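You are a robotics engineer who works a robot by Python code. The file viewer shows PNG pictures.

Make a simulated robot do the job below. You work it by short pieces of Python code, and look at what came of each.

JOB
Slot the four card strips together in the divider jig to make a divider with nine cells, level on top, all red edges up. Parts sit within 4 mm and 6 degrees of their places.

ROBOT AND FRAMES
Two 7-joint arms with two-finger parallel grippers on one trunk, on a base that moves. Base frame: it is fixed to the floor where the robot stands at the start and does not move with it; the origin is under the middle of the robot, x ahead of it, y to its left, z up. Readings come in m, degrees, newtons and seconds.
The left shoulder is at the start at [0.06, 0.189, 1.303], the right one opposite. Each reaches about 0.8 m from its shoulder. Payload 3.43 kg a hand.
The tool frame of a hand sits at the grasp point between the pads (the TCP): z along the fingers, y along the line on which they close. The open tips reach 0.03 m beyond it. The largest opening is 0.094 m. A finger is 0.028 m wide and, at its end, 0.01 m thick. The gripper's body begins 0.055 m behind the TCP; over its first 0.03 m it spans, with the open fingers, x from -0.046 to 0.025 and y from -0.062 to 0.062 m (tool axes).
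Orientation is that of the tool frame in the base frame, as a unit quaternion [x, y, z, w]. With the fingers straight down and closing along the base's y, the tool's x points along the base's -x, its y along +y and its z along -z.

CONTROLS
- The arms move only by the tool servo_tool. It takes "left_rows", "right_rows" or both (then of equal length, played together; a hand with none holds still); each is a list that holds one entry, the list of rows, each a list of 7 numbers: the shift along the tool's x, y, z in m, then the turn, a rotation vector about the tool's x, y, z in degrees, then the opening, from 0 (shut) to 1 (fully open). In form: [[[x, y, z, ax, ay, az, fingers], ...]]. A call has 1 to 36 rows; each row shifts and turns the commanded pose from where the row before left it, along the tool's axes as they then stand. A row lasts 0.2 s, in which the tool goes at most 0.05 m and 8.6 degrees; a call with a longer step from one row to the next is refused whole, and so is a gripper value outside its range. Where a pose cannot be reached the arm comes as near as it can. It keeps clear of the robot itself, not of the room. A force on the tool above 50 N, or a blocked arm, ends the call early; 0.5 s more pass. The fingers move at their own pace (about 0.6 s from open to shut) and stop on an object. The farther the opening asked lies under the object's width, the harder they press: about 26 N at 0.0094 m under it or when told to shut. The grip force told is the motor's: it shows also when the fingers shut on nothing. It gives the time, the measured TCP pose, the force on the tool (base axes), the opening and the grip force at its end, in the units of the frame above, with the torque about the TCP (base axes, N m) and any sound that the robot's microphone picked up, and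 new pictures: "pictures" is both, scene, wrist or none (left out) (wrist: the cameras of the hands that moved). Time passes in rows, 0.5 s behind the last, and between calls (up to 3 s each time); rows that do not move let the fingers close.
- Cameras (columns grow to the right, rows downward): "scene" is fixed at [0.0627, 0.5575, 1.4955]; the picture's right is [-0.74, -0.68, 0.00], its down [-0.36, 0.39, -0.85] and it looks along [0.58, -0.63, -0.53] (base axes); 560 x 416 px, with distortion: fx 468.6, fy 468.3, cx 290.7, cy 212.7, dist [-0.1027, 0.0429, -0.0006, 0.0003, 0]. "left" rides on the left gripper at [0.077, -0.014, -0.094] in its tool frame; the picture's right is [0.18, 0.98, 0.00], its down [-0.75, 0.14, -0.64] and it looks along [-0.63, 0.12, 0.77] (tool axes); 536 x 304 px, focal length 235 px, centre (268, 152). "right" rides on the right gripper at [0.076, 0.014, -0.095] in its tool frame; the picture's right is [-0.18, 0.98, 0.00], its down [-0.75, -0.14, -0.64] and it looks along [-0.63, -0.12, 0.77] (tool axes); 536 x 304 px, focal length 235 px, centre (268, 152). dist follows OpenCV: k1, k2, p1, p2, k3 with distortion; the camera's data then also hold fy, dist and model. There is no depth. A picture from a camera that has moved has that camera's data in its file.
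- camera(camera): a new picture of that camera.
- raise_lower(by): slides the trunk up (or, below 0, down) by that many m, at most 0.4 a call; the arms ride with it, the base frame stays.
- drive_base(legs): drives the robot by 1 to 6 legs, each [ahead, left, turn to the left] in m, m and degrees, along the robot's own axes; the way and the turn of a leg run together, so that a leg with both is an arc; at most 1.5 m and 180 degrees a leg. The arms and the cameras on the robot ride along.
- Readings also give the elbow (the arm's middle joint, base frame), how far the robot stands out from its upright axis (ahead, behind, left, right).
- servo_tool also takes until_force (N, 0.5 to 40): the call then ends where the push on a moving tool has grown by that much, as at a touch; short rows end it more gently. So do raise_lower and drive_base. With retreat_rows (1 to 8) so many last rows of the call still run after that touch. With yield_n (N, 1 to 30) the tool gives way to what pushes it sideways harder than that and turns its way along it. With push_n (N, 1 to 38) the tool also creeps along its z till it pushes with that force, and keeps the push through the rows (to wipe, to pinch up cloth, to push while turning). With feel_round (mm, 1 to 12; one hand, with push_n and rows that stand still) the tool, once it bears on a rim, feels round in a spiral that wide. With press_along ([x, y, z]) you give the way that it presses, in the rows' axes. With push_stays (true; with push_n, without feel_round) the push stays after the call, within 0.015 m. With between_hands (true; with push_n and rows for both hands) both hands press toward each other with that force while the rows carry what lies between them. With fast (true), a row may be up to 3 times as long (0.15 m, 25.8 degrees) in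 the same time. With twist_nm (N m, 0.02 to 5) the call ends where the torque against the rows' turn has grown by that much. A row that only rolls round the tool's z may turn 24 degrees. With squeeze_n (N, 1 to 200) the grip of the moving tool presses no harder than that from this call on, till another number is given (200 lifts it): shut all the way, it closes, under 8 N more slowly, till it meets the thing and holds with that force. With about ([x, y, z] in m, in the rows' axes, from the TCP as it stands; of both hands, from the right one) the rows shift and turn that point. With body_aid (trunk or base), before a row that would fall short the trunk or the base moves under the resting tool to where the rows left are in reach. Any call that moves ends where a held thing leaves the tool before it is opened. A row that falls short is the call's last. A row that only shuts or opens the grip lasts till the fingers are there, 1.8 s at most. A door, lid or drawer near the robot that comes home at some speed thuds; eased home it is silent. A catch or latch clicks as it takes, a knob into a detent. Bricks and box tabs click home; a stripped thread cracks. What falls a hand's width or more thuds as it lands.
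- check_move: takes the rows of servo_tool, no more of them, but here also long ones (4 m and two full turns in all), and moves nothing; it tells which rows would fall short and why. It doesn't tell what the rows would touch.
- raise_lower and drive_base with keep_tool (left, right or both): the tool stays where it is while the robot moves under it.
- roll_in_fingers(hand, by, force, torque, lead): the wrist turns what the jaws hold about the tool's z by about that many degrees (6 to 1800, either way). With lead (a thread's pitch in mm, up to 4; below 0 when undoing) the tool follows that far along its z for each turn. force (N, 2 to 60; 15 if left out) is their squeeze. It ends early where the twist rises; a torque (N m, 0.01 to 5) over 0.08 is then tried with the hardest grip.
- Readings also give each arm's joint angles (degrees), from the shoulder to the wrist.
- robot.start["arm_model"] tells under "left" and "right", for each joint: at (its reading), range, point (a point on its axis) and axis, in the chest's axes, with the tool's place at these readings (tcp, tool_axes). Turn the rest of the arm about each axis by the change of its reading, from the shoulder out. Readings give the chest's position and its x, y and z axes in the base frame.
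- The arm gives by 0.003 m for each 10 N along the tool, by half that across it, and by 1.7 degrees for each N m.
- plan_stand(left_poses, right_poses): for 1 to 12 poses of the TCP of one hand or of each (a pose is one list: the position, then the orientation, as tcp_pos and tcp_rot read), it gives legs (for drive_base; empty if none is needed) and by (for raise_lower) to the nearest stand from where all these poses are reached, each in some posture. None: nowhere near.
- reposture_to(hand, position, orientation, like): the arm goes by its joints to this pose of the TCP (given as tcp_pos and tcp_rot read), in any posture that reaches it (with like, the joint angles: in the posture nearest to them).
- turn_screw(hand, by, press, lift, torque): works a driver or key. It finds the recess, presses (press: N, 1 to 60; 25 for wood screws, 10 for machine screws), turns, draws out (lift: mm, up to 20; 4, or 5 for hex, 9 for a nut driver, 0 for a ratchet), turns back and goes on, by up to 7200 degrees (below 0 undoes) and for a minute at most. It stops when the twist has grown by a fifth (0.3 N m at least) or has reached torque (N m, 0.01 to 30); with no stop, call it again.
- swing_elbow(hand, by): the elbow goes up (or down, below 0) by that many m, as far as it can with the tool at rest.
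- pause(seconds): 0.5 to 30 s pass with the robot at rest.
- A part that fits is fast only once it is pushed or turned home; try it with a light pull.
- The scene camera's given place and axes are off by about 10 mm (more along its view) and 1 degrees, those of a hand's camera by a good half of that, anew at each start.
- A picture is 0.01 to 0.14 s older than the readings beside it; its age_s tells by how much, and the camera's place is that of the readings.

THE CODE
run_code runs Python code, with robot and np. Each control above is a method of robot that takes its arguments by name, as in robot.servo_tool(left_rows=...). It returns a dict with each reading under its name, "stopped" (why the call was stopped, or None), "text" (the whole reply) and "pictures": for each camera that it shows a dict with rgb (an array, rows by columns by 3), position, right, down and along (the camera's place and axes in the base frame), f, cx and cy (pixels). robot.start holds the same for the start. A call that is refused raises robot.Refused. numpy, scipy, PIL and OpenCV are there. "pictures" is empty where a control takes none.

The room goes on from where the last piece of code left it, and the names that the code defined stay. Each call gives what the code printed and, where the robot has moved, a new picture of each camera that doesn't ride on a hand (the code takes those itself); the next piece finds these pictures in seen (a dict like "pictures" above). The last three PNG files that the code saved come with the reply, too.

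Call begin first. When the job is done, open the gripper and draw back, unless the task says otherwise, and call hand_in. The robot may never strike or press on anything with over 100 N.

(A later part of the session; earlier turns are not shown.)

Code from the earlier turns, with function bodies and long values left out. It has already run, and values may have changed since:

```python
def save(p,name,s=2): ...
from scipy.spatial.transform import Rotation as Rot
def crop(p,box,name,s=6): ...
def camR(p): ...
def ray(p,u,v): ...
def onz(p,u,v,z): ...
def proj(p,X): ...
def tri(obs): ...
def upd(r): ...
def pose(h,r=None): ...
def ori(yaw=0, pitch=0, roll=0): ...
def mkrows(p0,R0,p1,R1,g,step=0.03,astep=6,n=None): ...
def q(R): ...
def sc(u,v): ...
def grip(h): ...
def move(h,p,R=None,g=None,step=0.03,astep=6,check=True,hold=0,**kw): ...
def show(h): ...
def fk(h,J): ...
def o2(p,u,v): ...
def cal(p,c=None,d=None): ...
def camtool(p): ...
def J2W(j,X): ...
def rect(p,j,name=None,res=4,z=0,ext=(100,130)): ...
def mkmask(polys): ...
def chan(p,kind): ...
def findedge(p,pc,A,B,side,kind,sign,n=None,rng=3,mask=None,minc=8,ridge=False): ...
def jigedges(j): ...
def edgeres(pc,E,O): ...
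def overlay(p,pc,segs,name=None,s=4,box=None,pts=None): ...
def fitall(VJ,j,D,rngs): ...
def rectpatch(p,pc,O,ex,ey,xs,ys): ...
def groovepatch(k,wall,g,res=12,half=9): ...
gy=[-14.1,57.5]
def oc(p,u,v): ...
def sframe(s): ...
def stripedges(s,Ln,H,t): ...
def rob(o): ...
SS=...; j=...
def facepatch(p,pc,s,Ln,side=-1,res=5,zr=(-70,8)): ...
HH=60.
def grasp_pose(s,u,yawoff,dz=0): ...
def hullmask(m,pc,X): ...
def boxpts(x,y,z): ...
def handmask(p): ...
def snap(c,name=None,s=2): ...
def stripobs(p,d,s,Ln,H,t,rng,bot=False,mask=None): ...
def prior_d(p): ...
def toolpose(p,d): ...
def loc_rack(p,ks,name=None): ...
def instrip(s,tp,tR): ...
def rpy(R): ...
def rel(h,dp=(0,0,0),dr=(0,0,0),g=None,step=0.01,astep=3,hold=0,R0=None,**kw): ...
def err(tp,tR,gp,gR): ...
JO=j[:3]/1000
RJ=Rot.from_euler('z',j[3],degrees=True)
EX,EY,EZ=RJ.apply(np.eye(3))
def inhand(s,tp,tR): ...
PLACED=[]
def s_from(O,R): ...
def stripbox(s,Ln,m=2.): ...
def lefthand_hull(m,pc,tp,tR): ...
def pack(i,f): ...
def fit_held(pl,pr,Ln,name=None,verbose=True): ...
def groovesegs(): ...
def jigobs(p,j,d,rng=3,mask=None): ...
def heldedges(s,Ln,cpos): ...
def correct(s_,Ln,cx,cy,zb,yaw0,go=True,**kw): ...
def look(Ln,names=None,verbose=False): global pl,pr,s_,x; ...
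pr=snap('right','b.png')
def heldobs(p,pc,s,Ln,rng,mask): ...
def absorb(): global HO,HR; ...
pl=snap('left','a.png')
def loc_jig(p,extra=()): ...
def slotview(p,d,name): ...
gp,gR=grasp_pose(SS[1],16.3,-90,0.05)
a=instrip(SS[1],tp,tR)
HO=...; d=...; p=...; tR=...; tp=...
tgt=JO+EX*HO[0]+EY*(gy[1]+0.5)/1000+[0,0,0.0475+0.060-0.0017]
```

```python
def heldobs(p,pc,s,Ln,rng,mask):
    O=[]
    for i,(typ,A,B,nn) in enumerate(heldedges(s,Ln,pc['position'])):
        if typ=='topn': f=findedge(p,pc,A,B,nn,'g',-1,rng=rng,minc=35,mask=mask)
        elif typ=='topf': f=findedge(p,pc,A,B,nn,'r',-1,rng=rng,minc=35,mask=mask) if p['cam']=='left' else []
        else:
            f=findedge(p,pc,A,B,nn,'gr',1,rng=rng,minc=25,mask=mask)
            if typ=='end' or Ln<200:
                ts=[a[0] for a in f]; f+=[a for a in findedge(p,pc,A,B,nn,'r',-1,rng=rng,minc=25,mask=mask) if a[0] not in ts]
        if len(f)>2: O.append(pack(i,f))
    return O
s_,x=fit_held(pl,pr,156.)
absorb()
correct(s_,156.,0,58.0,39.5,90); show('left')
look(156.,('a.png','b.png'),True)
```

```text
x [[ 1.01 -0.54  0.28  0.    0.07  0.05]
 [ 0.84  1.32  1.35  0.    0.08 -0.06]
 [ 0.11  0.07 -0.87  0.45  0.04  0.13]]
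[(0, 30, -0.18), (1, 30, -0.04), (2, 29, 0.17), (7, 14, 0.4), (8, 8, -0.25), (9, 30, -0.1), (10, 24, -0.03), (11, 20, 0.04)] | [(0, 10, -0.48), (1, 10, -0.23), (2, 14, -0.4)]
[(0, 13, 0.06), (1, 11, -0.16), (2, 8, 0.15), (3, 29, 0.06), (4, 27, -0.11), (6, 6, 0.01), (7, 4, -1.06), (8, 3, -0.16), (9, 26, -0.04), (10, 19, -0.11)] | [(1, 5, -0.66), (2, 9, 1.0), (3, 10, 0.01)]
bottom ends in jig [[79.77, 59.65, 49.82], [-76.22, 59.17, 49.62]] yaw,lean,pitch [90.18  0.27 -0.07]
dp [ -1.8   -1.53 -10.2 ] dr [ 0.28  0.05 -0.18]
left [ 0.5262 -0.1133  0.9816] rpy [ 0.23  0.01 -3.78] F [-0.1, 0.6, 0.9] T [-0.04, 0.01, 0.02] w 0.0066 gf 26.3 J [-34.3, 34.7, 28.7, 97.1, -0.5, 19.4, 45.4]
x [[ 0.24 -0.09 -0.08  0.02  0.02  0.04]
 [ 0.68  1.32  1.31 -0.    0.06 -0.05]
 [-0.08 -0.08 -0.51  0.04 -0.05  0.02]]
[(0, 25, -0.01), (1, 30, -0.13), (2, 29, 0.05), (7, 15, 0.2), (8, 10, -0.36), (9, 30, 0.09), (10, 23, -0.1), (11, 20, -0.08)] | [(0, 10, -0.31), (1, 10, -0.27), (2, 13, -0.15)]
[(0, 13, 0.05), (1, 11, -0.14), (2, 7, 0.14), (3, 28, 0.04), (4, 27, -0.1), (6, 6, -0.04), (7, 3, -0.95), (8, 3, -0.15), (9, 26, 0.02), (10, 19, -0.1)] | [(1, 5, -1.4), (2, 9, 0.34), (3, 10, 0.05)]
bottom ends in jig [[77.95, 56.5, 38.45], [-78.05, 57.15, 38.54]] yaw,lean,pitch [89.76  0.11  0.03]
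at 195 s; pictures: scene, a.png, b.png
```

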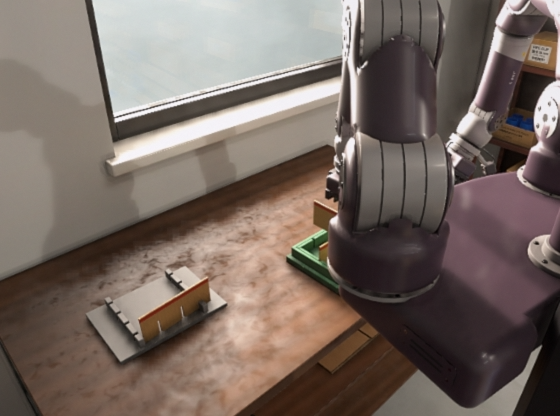

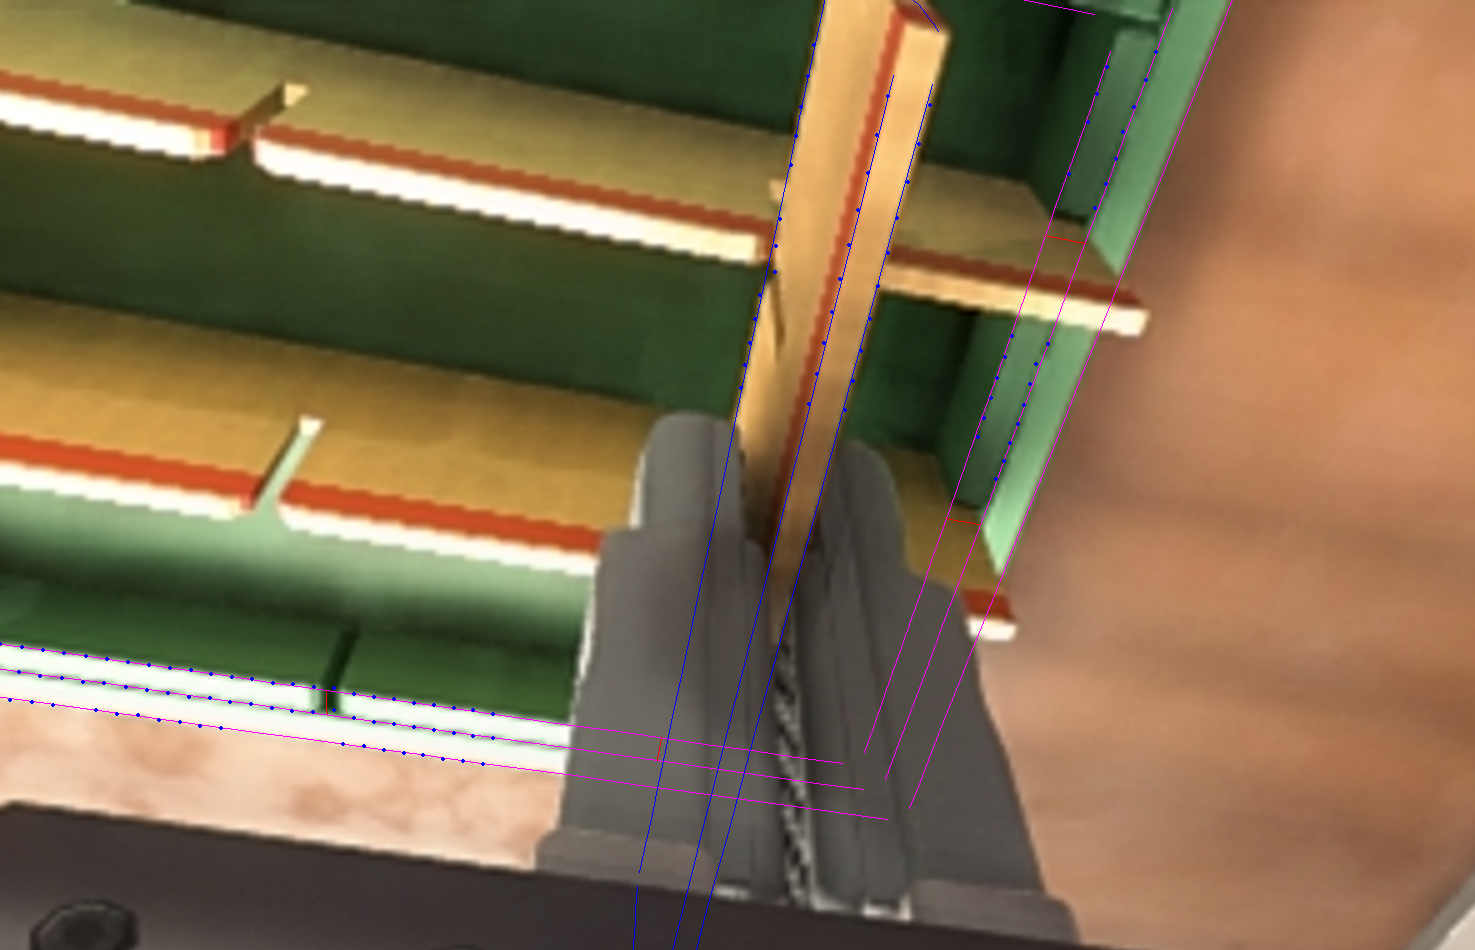

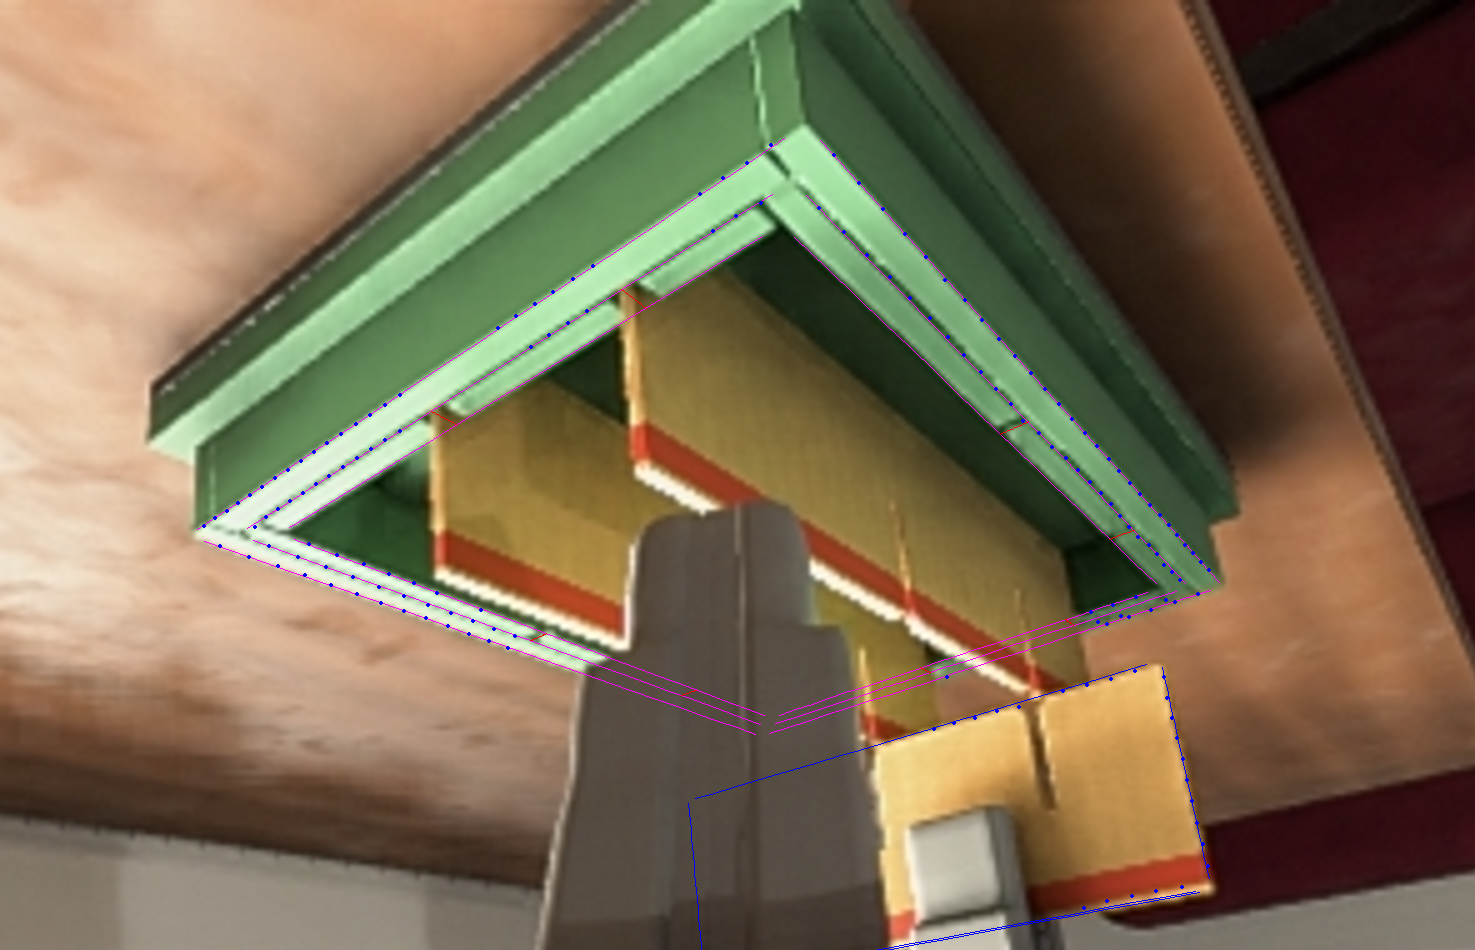

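```python
rel('left',[0,0.7,0],[0,0,0.12],hold=2); look(156.)
r=rel('left',[0,0,-11],step=0.001,until_force=3); show('left'); look(156.,('a.png','b.png'))
```

```text
bottom ends in jig [[78.02, 57.48, 38.65], [-77.98, 58.08, 38.62]] yaw,lean,pitch [89.78  0.15 -0.01]
left [ 0.5285 -0.1148  0.9703] rpy [ 0.11  0.   -3.78] F [0.4, -0.2, -0.1] T [-0.01, -0.01, -0.04] w 0.0066 gf 25.9 J [-34.1, 36.5, 29.1, 95.9, -0.5, 18.5, 45.2]
bottom ends in jig [[79.79, 56.04, 26.59], [-76.21, 56.85, 26.45]] yaw,lean,pitch [89.7   0.2  -0.05]
at 198 s; pictures: scene, a.png, b.png
```

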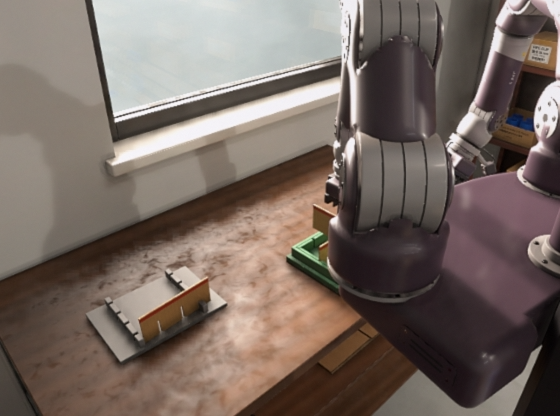

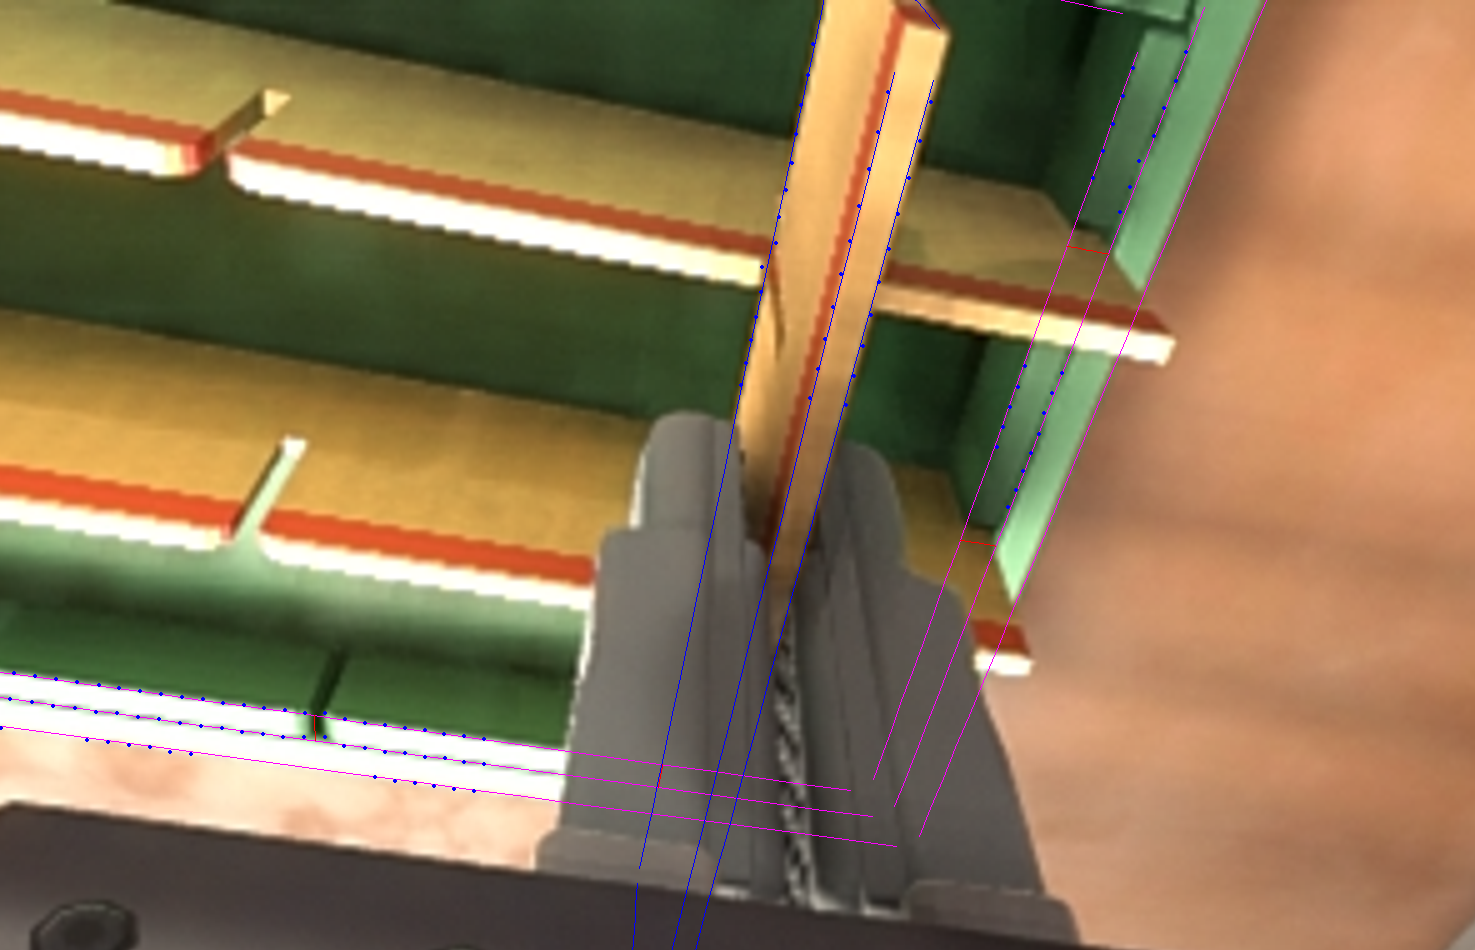

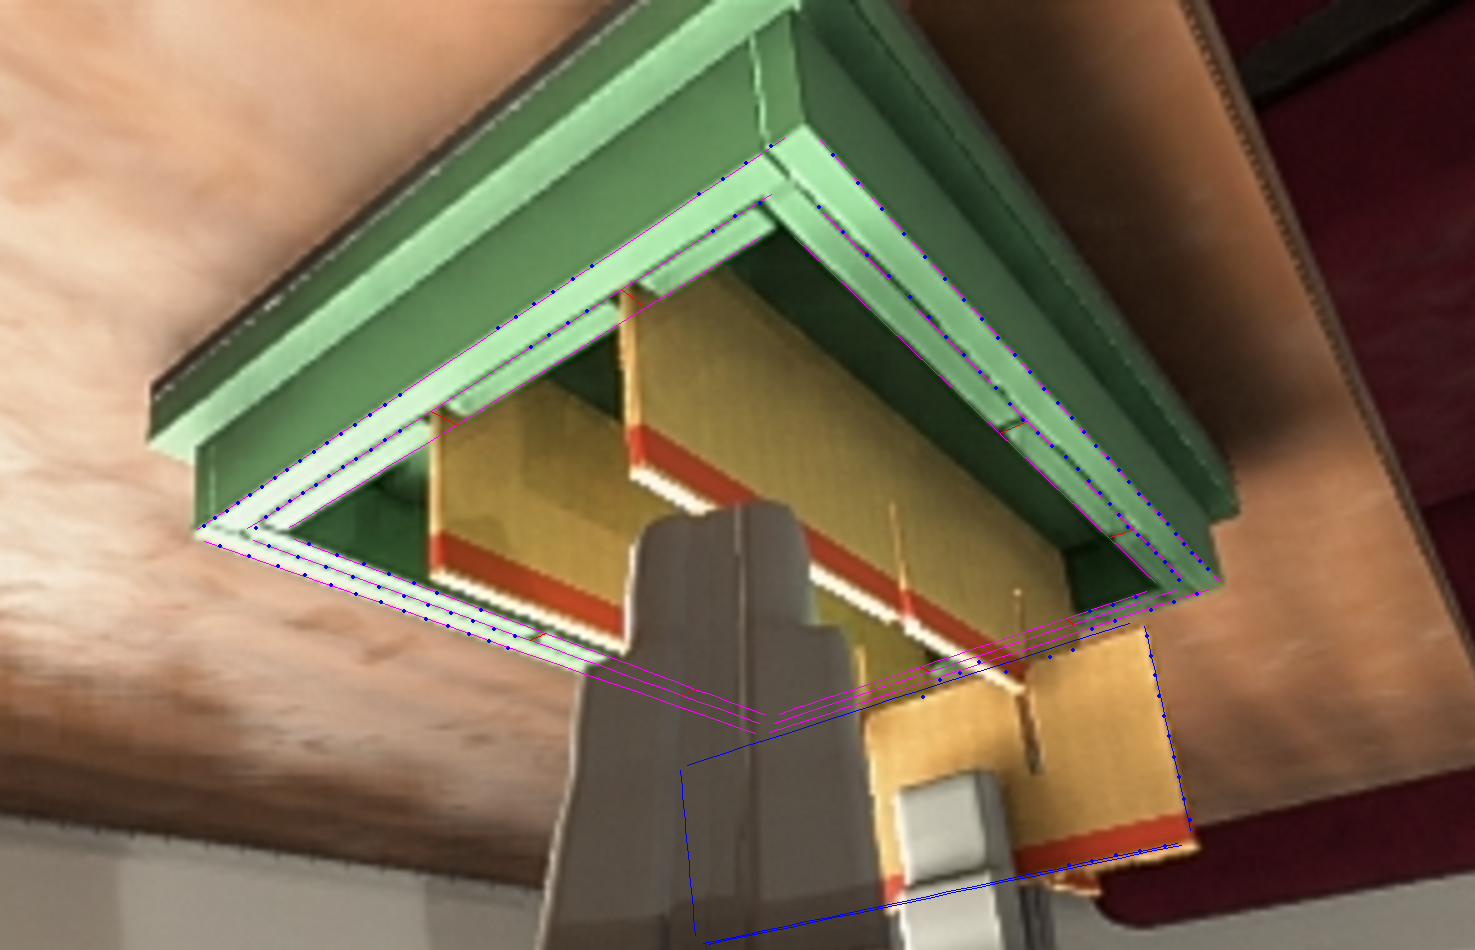

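```python
def centre(s_,Ln):
    O,R=sframe(s_); return RJ.inv().apply(O+R.apply([0,0,-HH/1000])-JO)*1000
def steer(Ln,cx,cy,zb,yaw0,gain=0.7,uf=4,names=None):
    c=centre(s_,Ln); e=np.array([cx,cy,zb])-c; e[:2]*=gain
    dy=(j[3]+yaw0-s_[3])*0.5
    r=rel('left',RJ.apply(e),[0,0,dy],step=0.001,until_force=uf,hold=1); show('left'); look(Ln,names); return r
r=steer(156.,0,57.7,15,90)
if not r['stopped']: r=steer(156.,0,57.7,4,90,names=('a.png','b.png'))
```

```text
left [ 0.5249 -0.1108  0.9573] rpy [ 0.23  0.01 -3.78] F [-0.3, 0.4, 0.6] T [0.0, 0.03, 0.0] w 0.0066 gf 26.3 J [-34.2, 39.7, 29.0, 95.4, -0.7, 15.8, 45.4]
bottom ends in jig [[77.3, 58.06, 14.55], [-78.7, 58.88, 14.76]] yaw,lean,pitch [89.7   0.29  0.08]
left [ 0.5247 -0.1121  0.9481] rpy [ 0.11  0.   -3.21] F [0.3, 0.0, -0.5] T [-0.05, -0.01, 0.0] w 0.0066 gf 26.4 J [-34.3, 41.4, 29.3, 94.3, -0.7, 15.1, 46.1]
bottom ends in jig [[76.96, 58.24, 3.94], [-79.04, 57.74, 4.34]] yaw,lean,pitch [90.18  0.16  0.15]
at 203 s; pictures: scene, a.png, b.png
```

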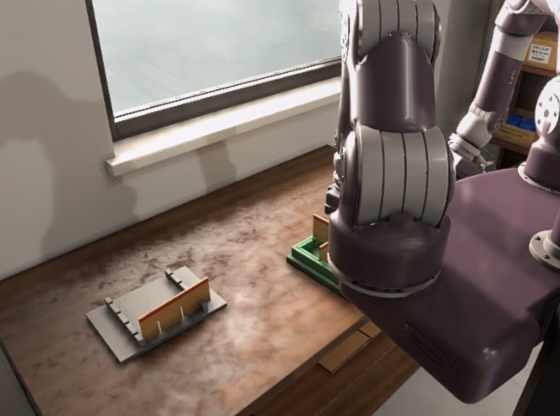

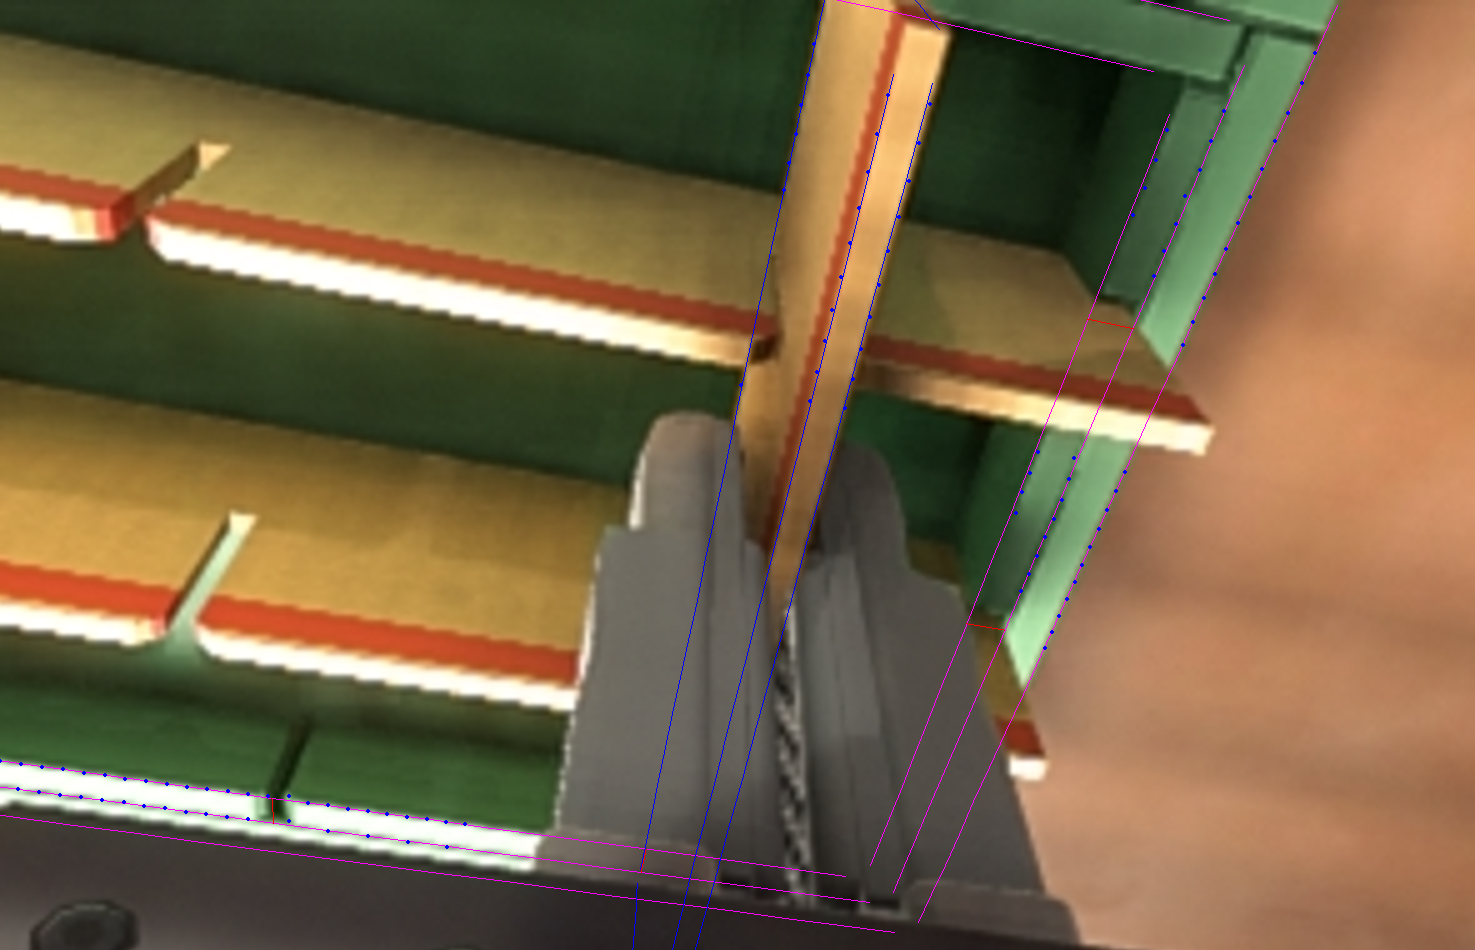

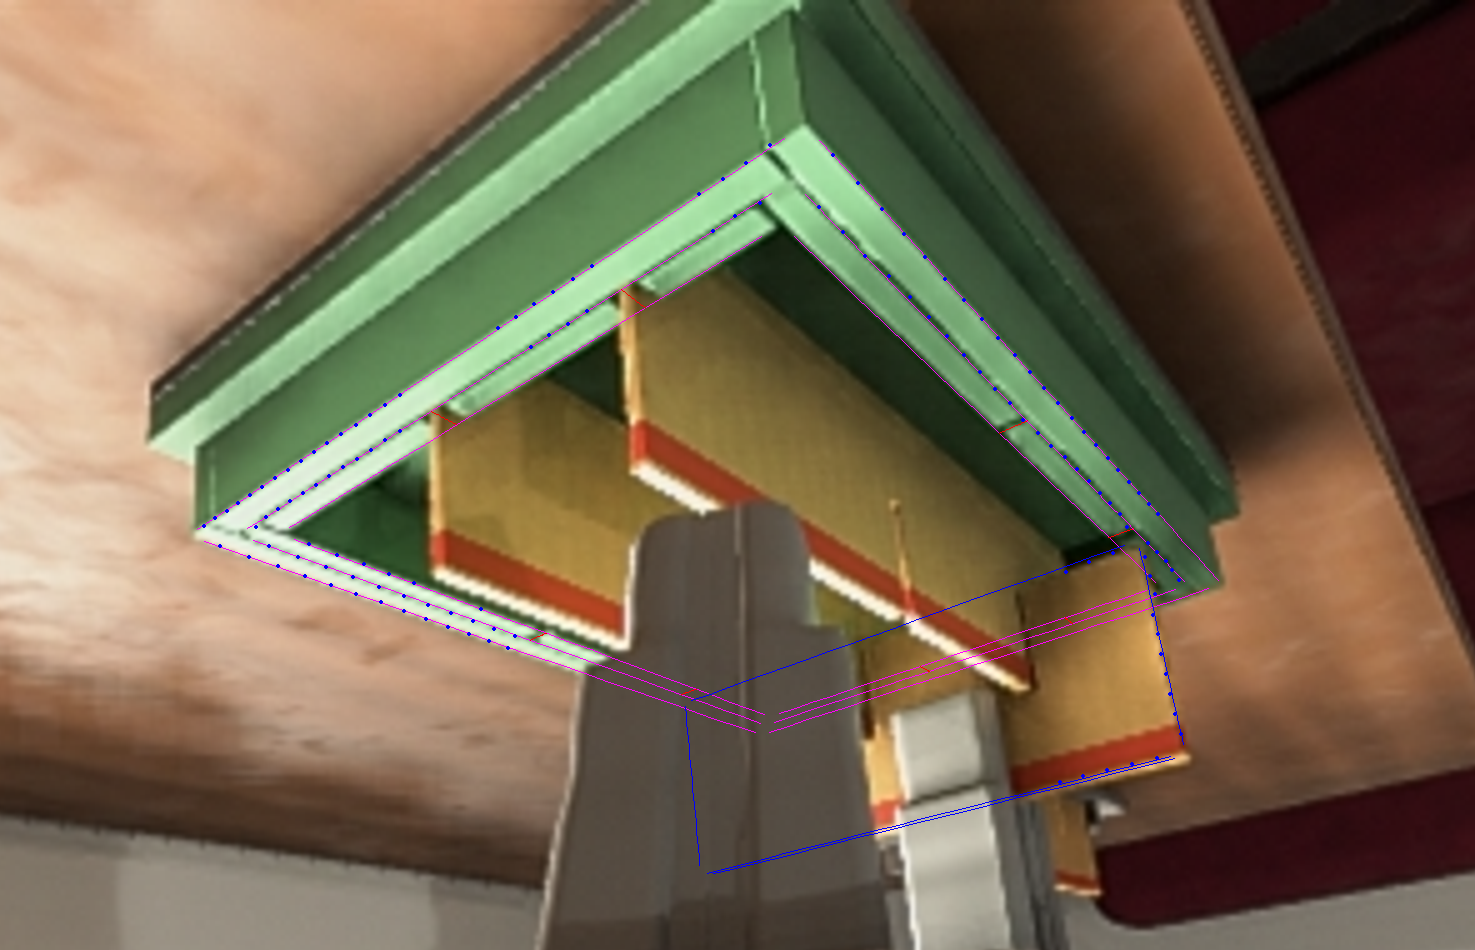

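```python
for i in range(3):
    c=centre(s_,156.)
    if abs(c[0])<0.4 and abs(c[1]-57.7)<0.8: break
    steer(156.,0,57.7,max(c[2]-0.7,2.5),90,gain=0.7)
r=rel('left',[0,0,-8],step=0.001,until_force=3); show('left'); look(156.,('a.png','b.png'))
```

```text
left [ 0.5268 -0.1122  0.9473] rpy [ 0.11  0.   -3.21] F [-0.2, 0.2, -0.6] T [-0.02, 0.03, 0.01] w 0.0066 gf 26.0 J [-34.2, 41.7, 29.2, 93.9, -0.7, 15.2, 46.0]
bottom ends in jig [[78.52, 57.94, 2.82], [-77.48, 57.31, 3.35]] yaw,lean,pitch [90.23  0.16  0.19]
left [ 0.5257 -0.1126  0.946 ] rpy [ 0.12 -0.11 -3.21] F [-0.3, -0.4, -0.5] T [-0.03, -0.04, 0.01] w 0.0066 gf 25.7 J [-34.2, 41.7, 29.3, 94.0, -0.8, 15.0, 46.1]
bottom ends in jig [[77.72, 58.15, 2.3], [-78.28, 57.46, 2.63]] yaw,lean,pitch [90.25  0.08  0.12]
left [ 0.5258 -0.1121  0.9388] rpy [ 0.23  0.01 -3.21] F [0.3, -0.6, -0.5] T [0.0, -0.01, 0.0] w 0.0066 gf 26.1 J [-34.2, 42.9, 29.5, 93.1, -0.8, 14.5, 46.1]
bottom ends in jig [[78.08, 58.11, -4.7], [-77.92, 57.42, -4.24]] yaw,lean,pitch [90.25 -0.03  0.17]
at 207 s; pictures: scene, a.png, b.png
```

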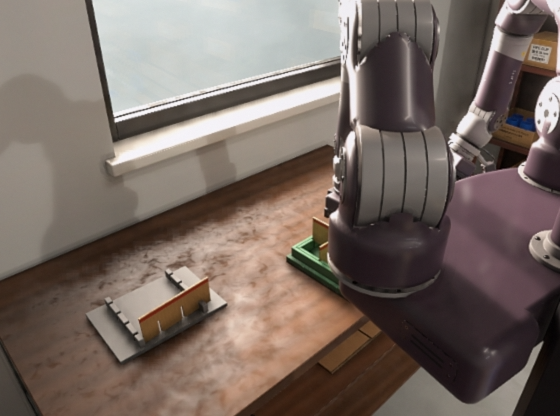

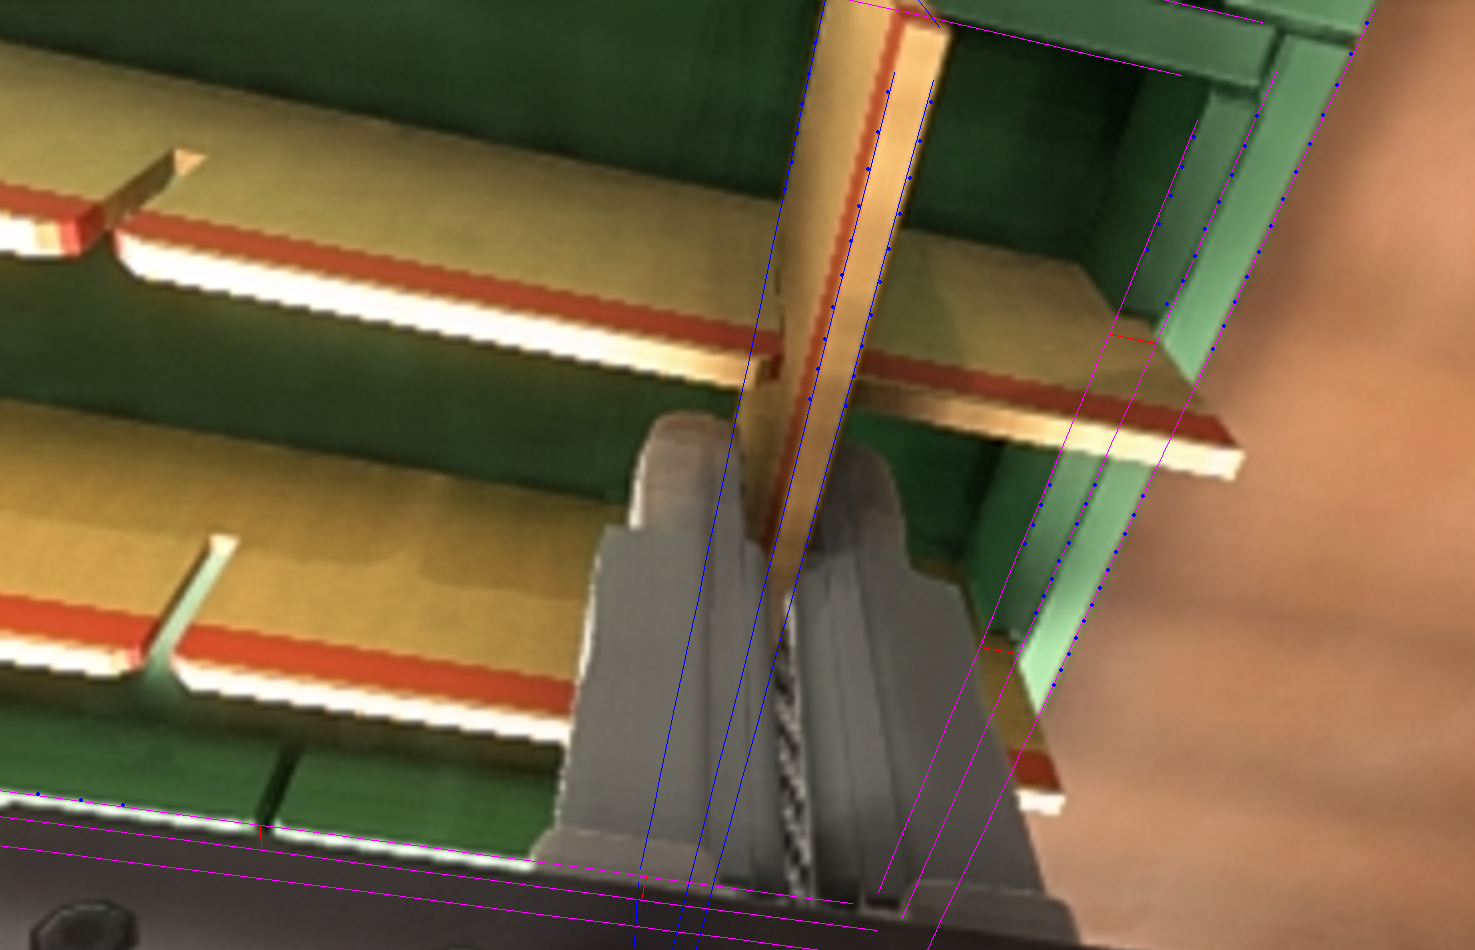

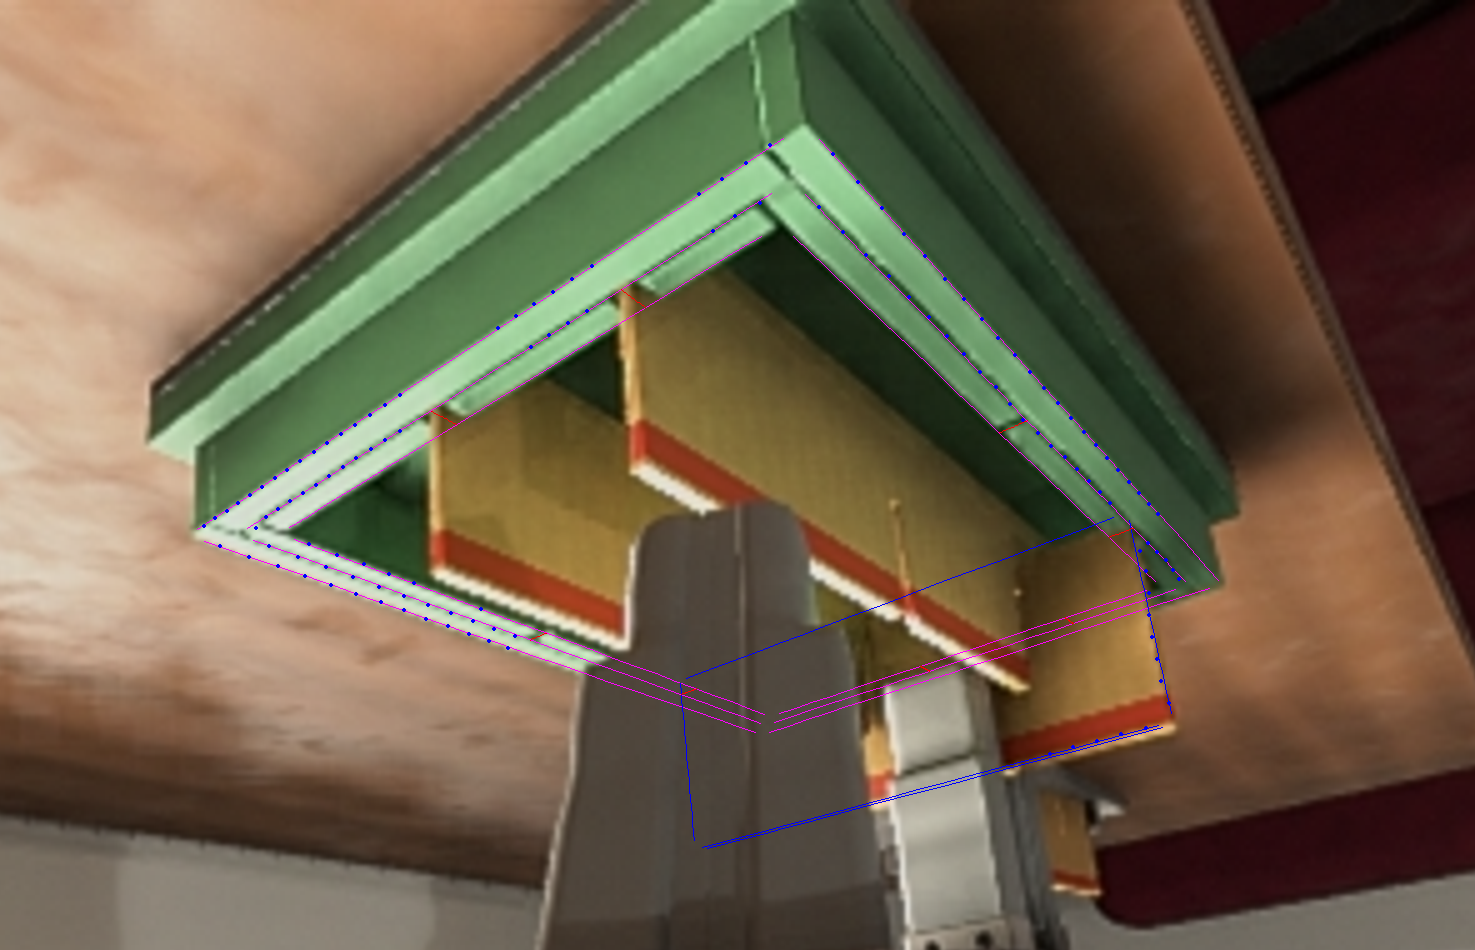

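```python
r=rel('left',[0,0,-23],step=0.001,until_force=6); show('left'); print(r['text'][:300]); look(156.,('a.png','b.png'))
```

```text
STOPPED stopped in row 23 (left hand): the force on the tool changed by as much as was asked; the commanded pose now lies on the row's line, as far along as the tool got
left [ 0.5259 -0.1127  0.9203] rpy [ 0.12 -0.11 -3.21] F [-0.4, 0.2, 1.3] T [-0.01, 0.01, 0.0] w 0.0066 gf 25.6 J [-34.3, 46.1, 30.1, 90.9, -0.9, 12.9, 46.4]
time: 211.9
left_tcp_pos: [0.5259, -0.1127, 0.9203]
left_tcp_rot: [0.028, 1.0, 0.001, 0.001]
left_ft_force: [-0.4, 0.2, 1.3]
left_torque: [-0.01, 0.01, 0.0]
left_gripper_width: 0.0066
left_finger_force: 25.6
left_joint angles: [-34.3, 46.1, 30.1, 90.9, -0.9, 12.9, 46.4]
left_elbow: [0.4639, -0.0414,
bottom ends in jig [[77.83, 58.22, -24.83], [-78.17, 57.76, -24.54]] yaw,lean,pitch [90.16 -0.73  0.1 ]
at 212 s; pictures: scene, a.png, b.png
```

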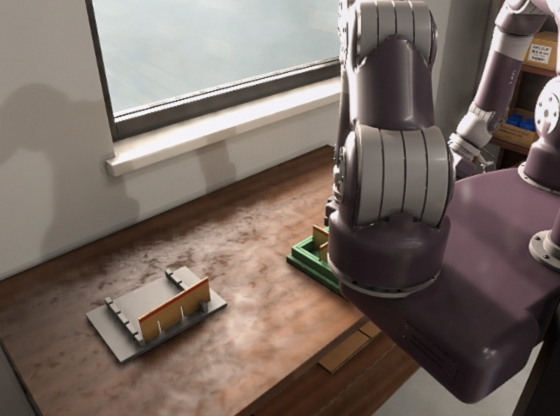

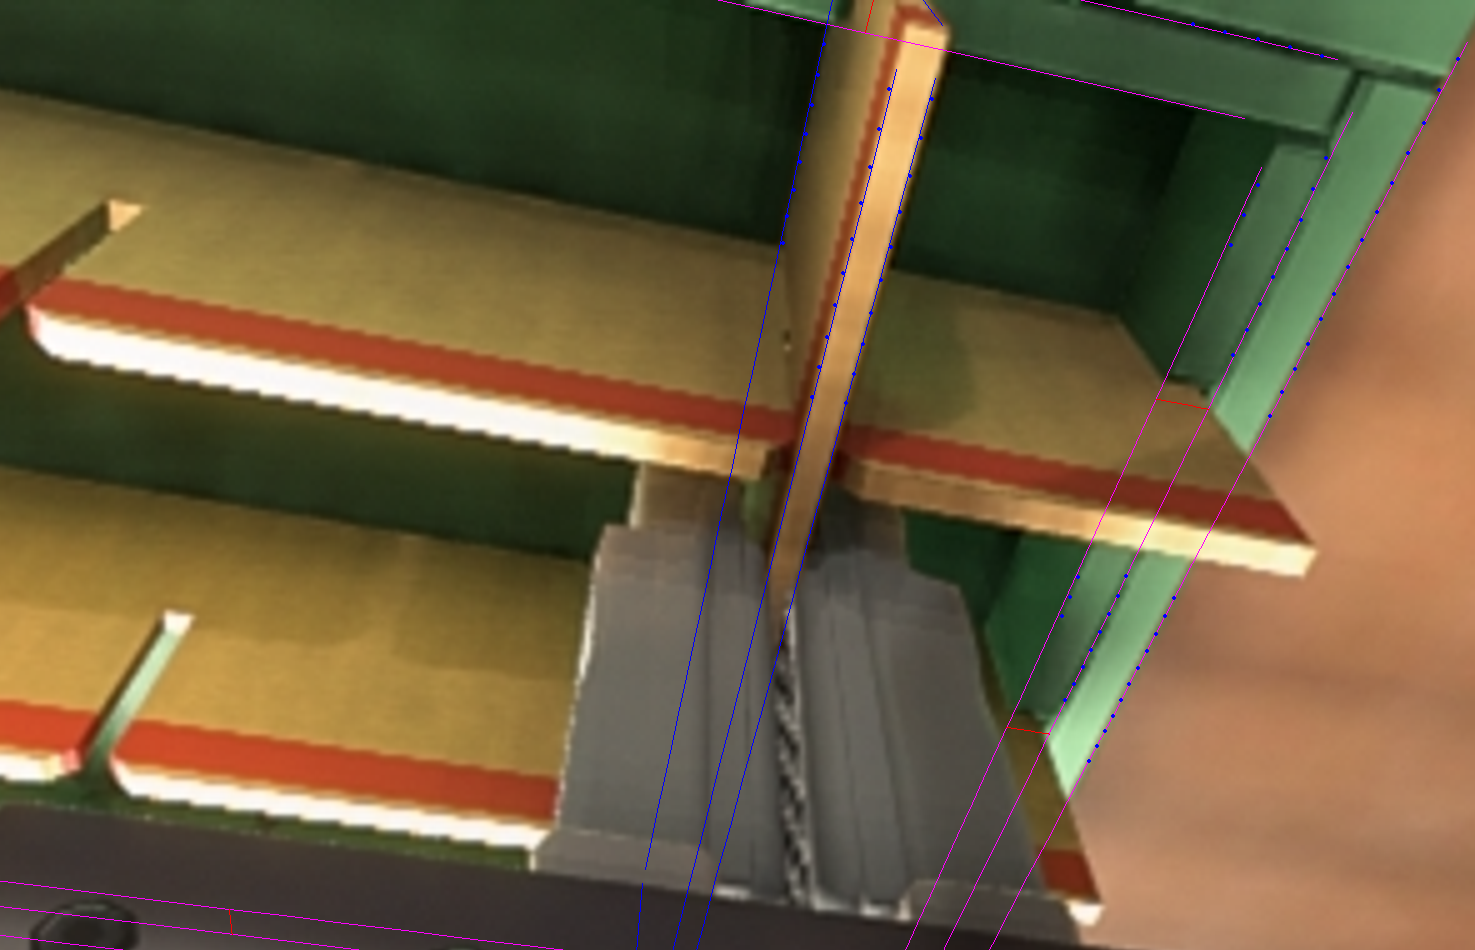

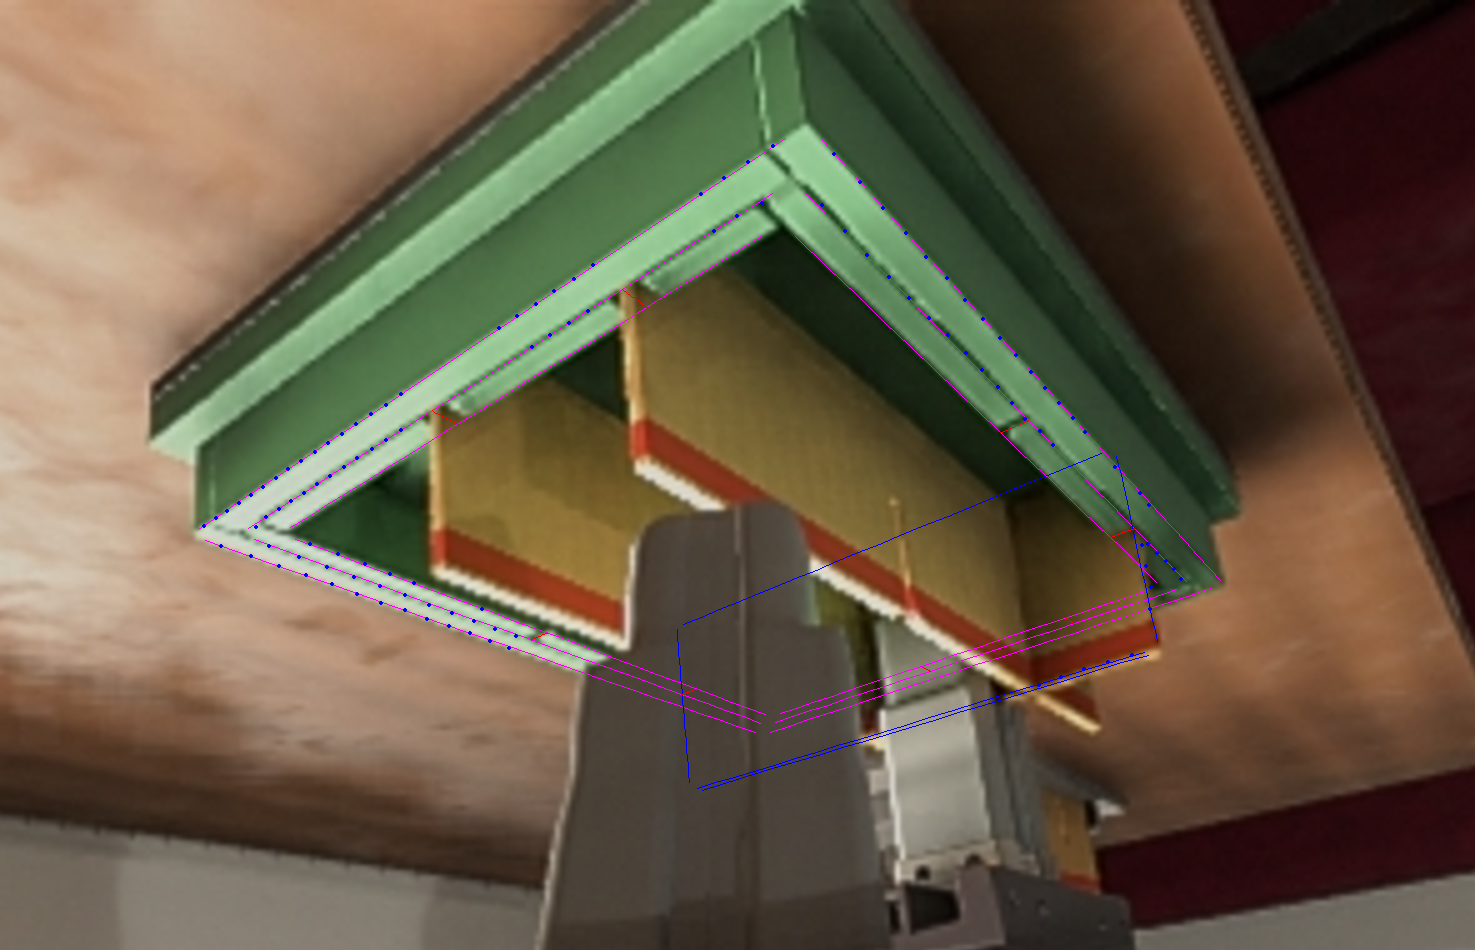

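```python
rel('left',g=0.12,hold=2); rel('left',g=0.22,hold=2); show('left')
rel('left',[0,0,36],step=0.005,until_force=5); rel('left',[0,0,55],hold=1); show('left')
PLACED.append((s_from(JO+RJ.apply([0,gy[1]/1000,0.0355]),RJ*Rot.from_euler('z',90,degrees=True)),156.))
snap('right','b.png')
move('left',[0.62,0.08,1.03],ori(-40))
move('right',[0.445,-0.365,0.99],ori(58,-33),hold=1); show('right')
move('left',[0.66,0.23,1.0],ori(-89))
gp,gR=grasp_pose(SS[0],16.3,-90,0.05)
move('left',gp,gR,hold=2); show('left'); print(gp)
p=snap('left'); d=loc_rack(p,[0],'a.png'); tp,tR=toolpose(p,d); print(instrip(SS[0],tp,tR),rpy(tR))
```

```text
left [ 0.5258 -0.1127  0.9203] rpy [ 0.34  0.01 -3.67] F [-0.6, 0.7, -0.1] T [-0.03, 0.0, 0.0] w 0.0202 gf 0.1 J [-34.4, 46.2, 30.1, 90.8, -1.2, 13.1, 46.4]
left [ 0.5255 -0.1123  1.008 ] rpy [ 0.34  0.01 -3.67] F [-0.5, -0.6, 0.3] T [-0.01, -0.02, -0.02] w 0.0202 gf 0.0 J [-34.2, 32.1, 27.0, 99.1, -0.7, 22.0, 45.7]
right [ 0.4449 -0.3644  0.9892] rpy [  0.13 -32.99  57.75] F [-0.2, 0.1, -0.2] T [-0.02, 0.0, 0.04] w 0.0 gf 20.4 J [38.2, 20.4, 58.3, 85.3, 50.9, 41.1, -156.8]
left [0.6611 0.2427 0.9596] rpy [  0.16  -0.   -88.87] F [0.5, 0.7, 1.1] T [0.03, 0.0, 0.01] w 0.0202 gf 0.0 J [25.8, 41.2, 28.4, 91.2, 0.3, 19.0, -100.5]
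[0.6617 0.2432 0.96  ]
d [-1.18 -0.56 -0.04  0.01 -0.03 -0.02] prior [-0.57 -0.43 -0.01] [[0.31, 0.37]]
[-0.7136 15.5776 49.8134] [  0.2399   0.0925 -88.8167]
at 224 s; pictures: scene, b.png, a.png
```

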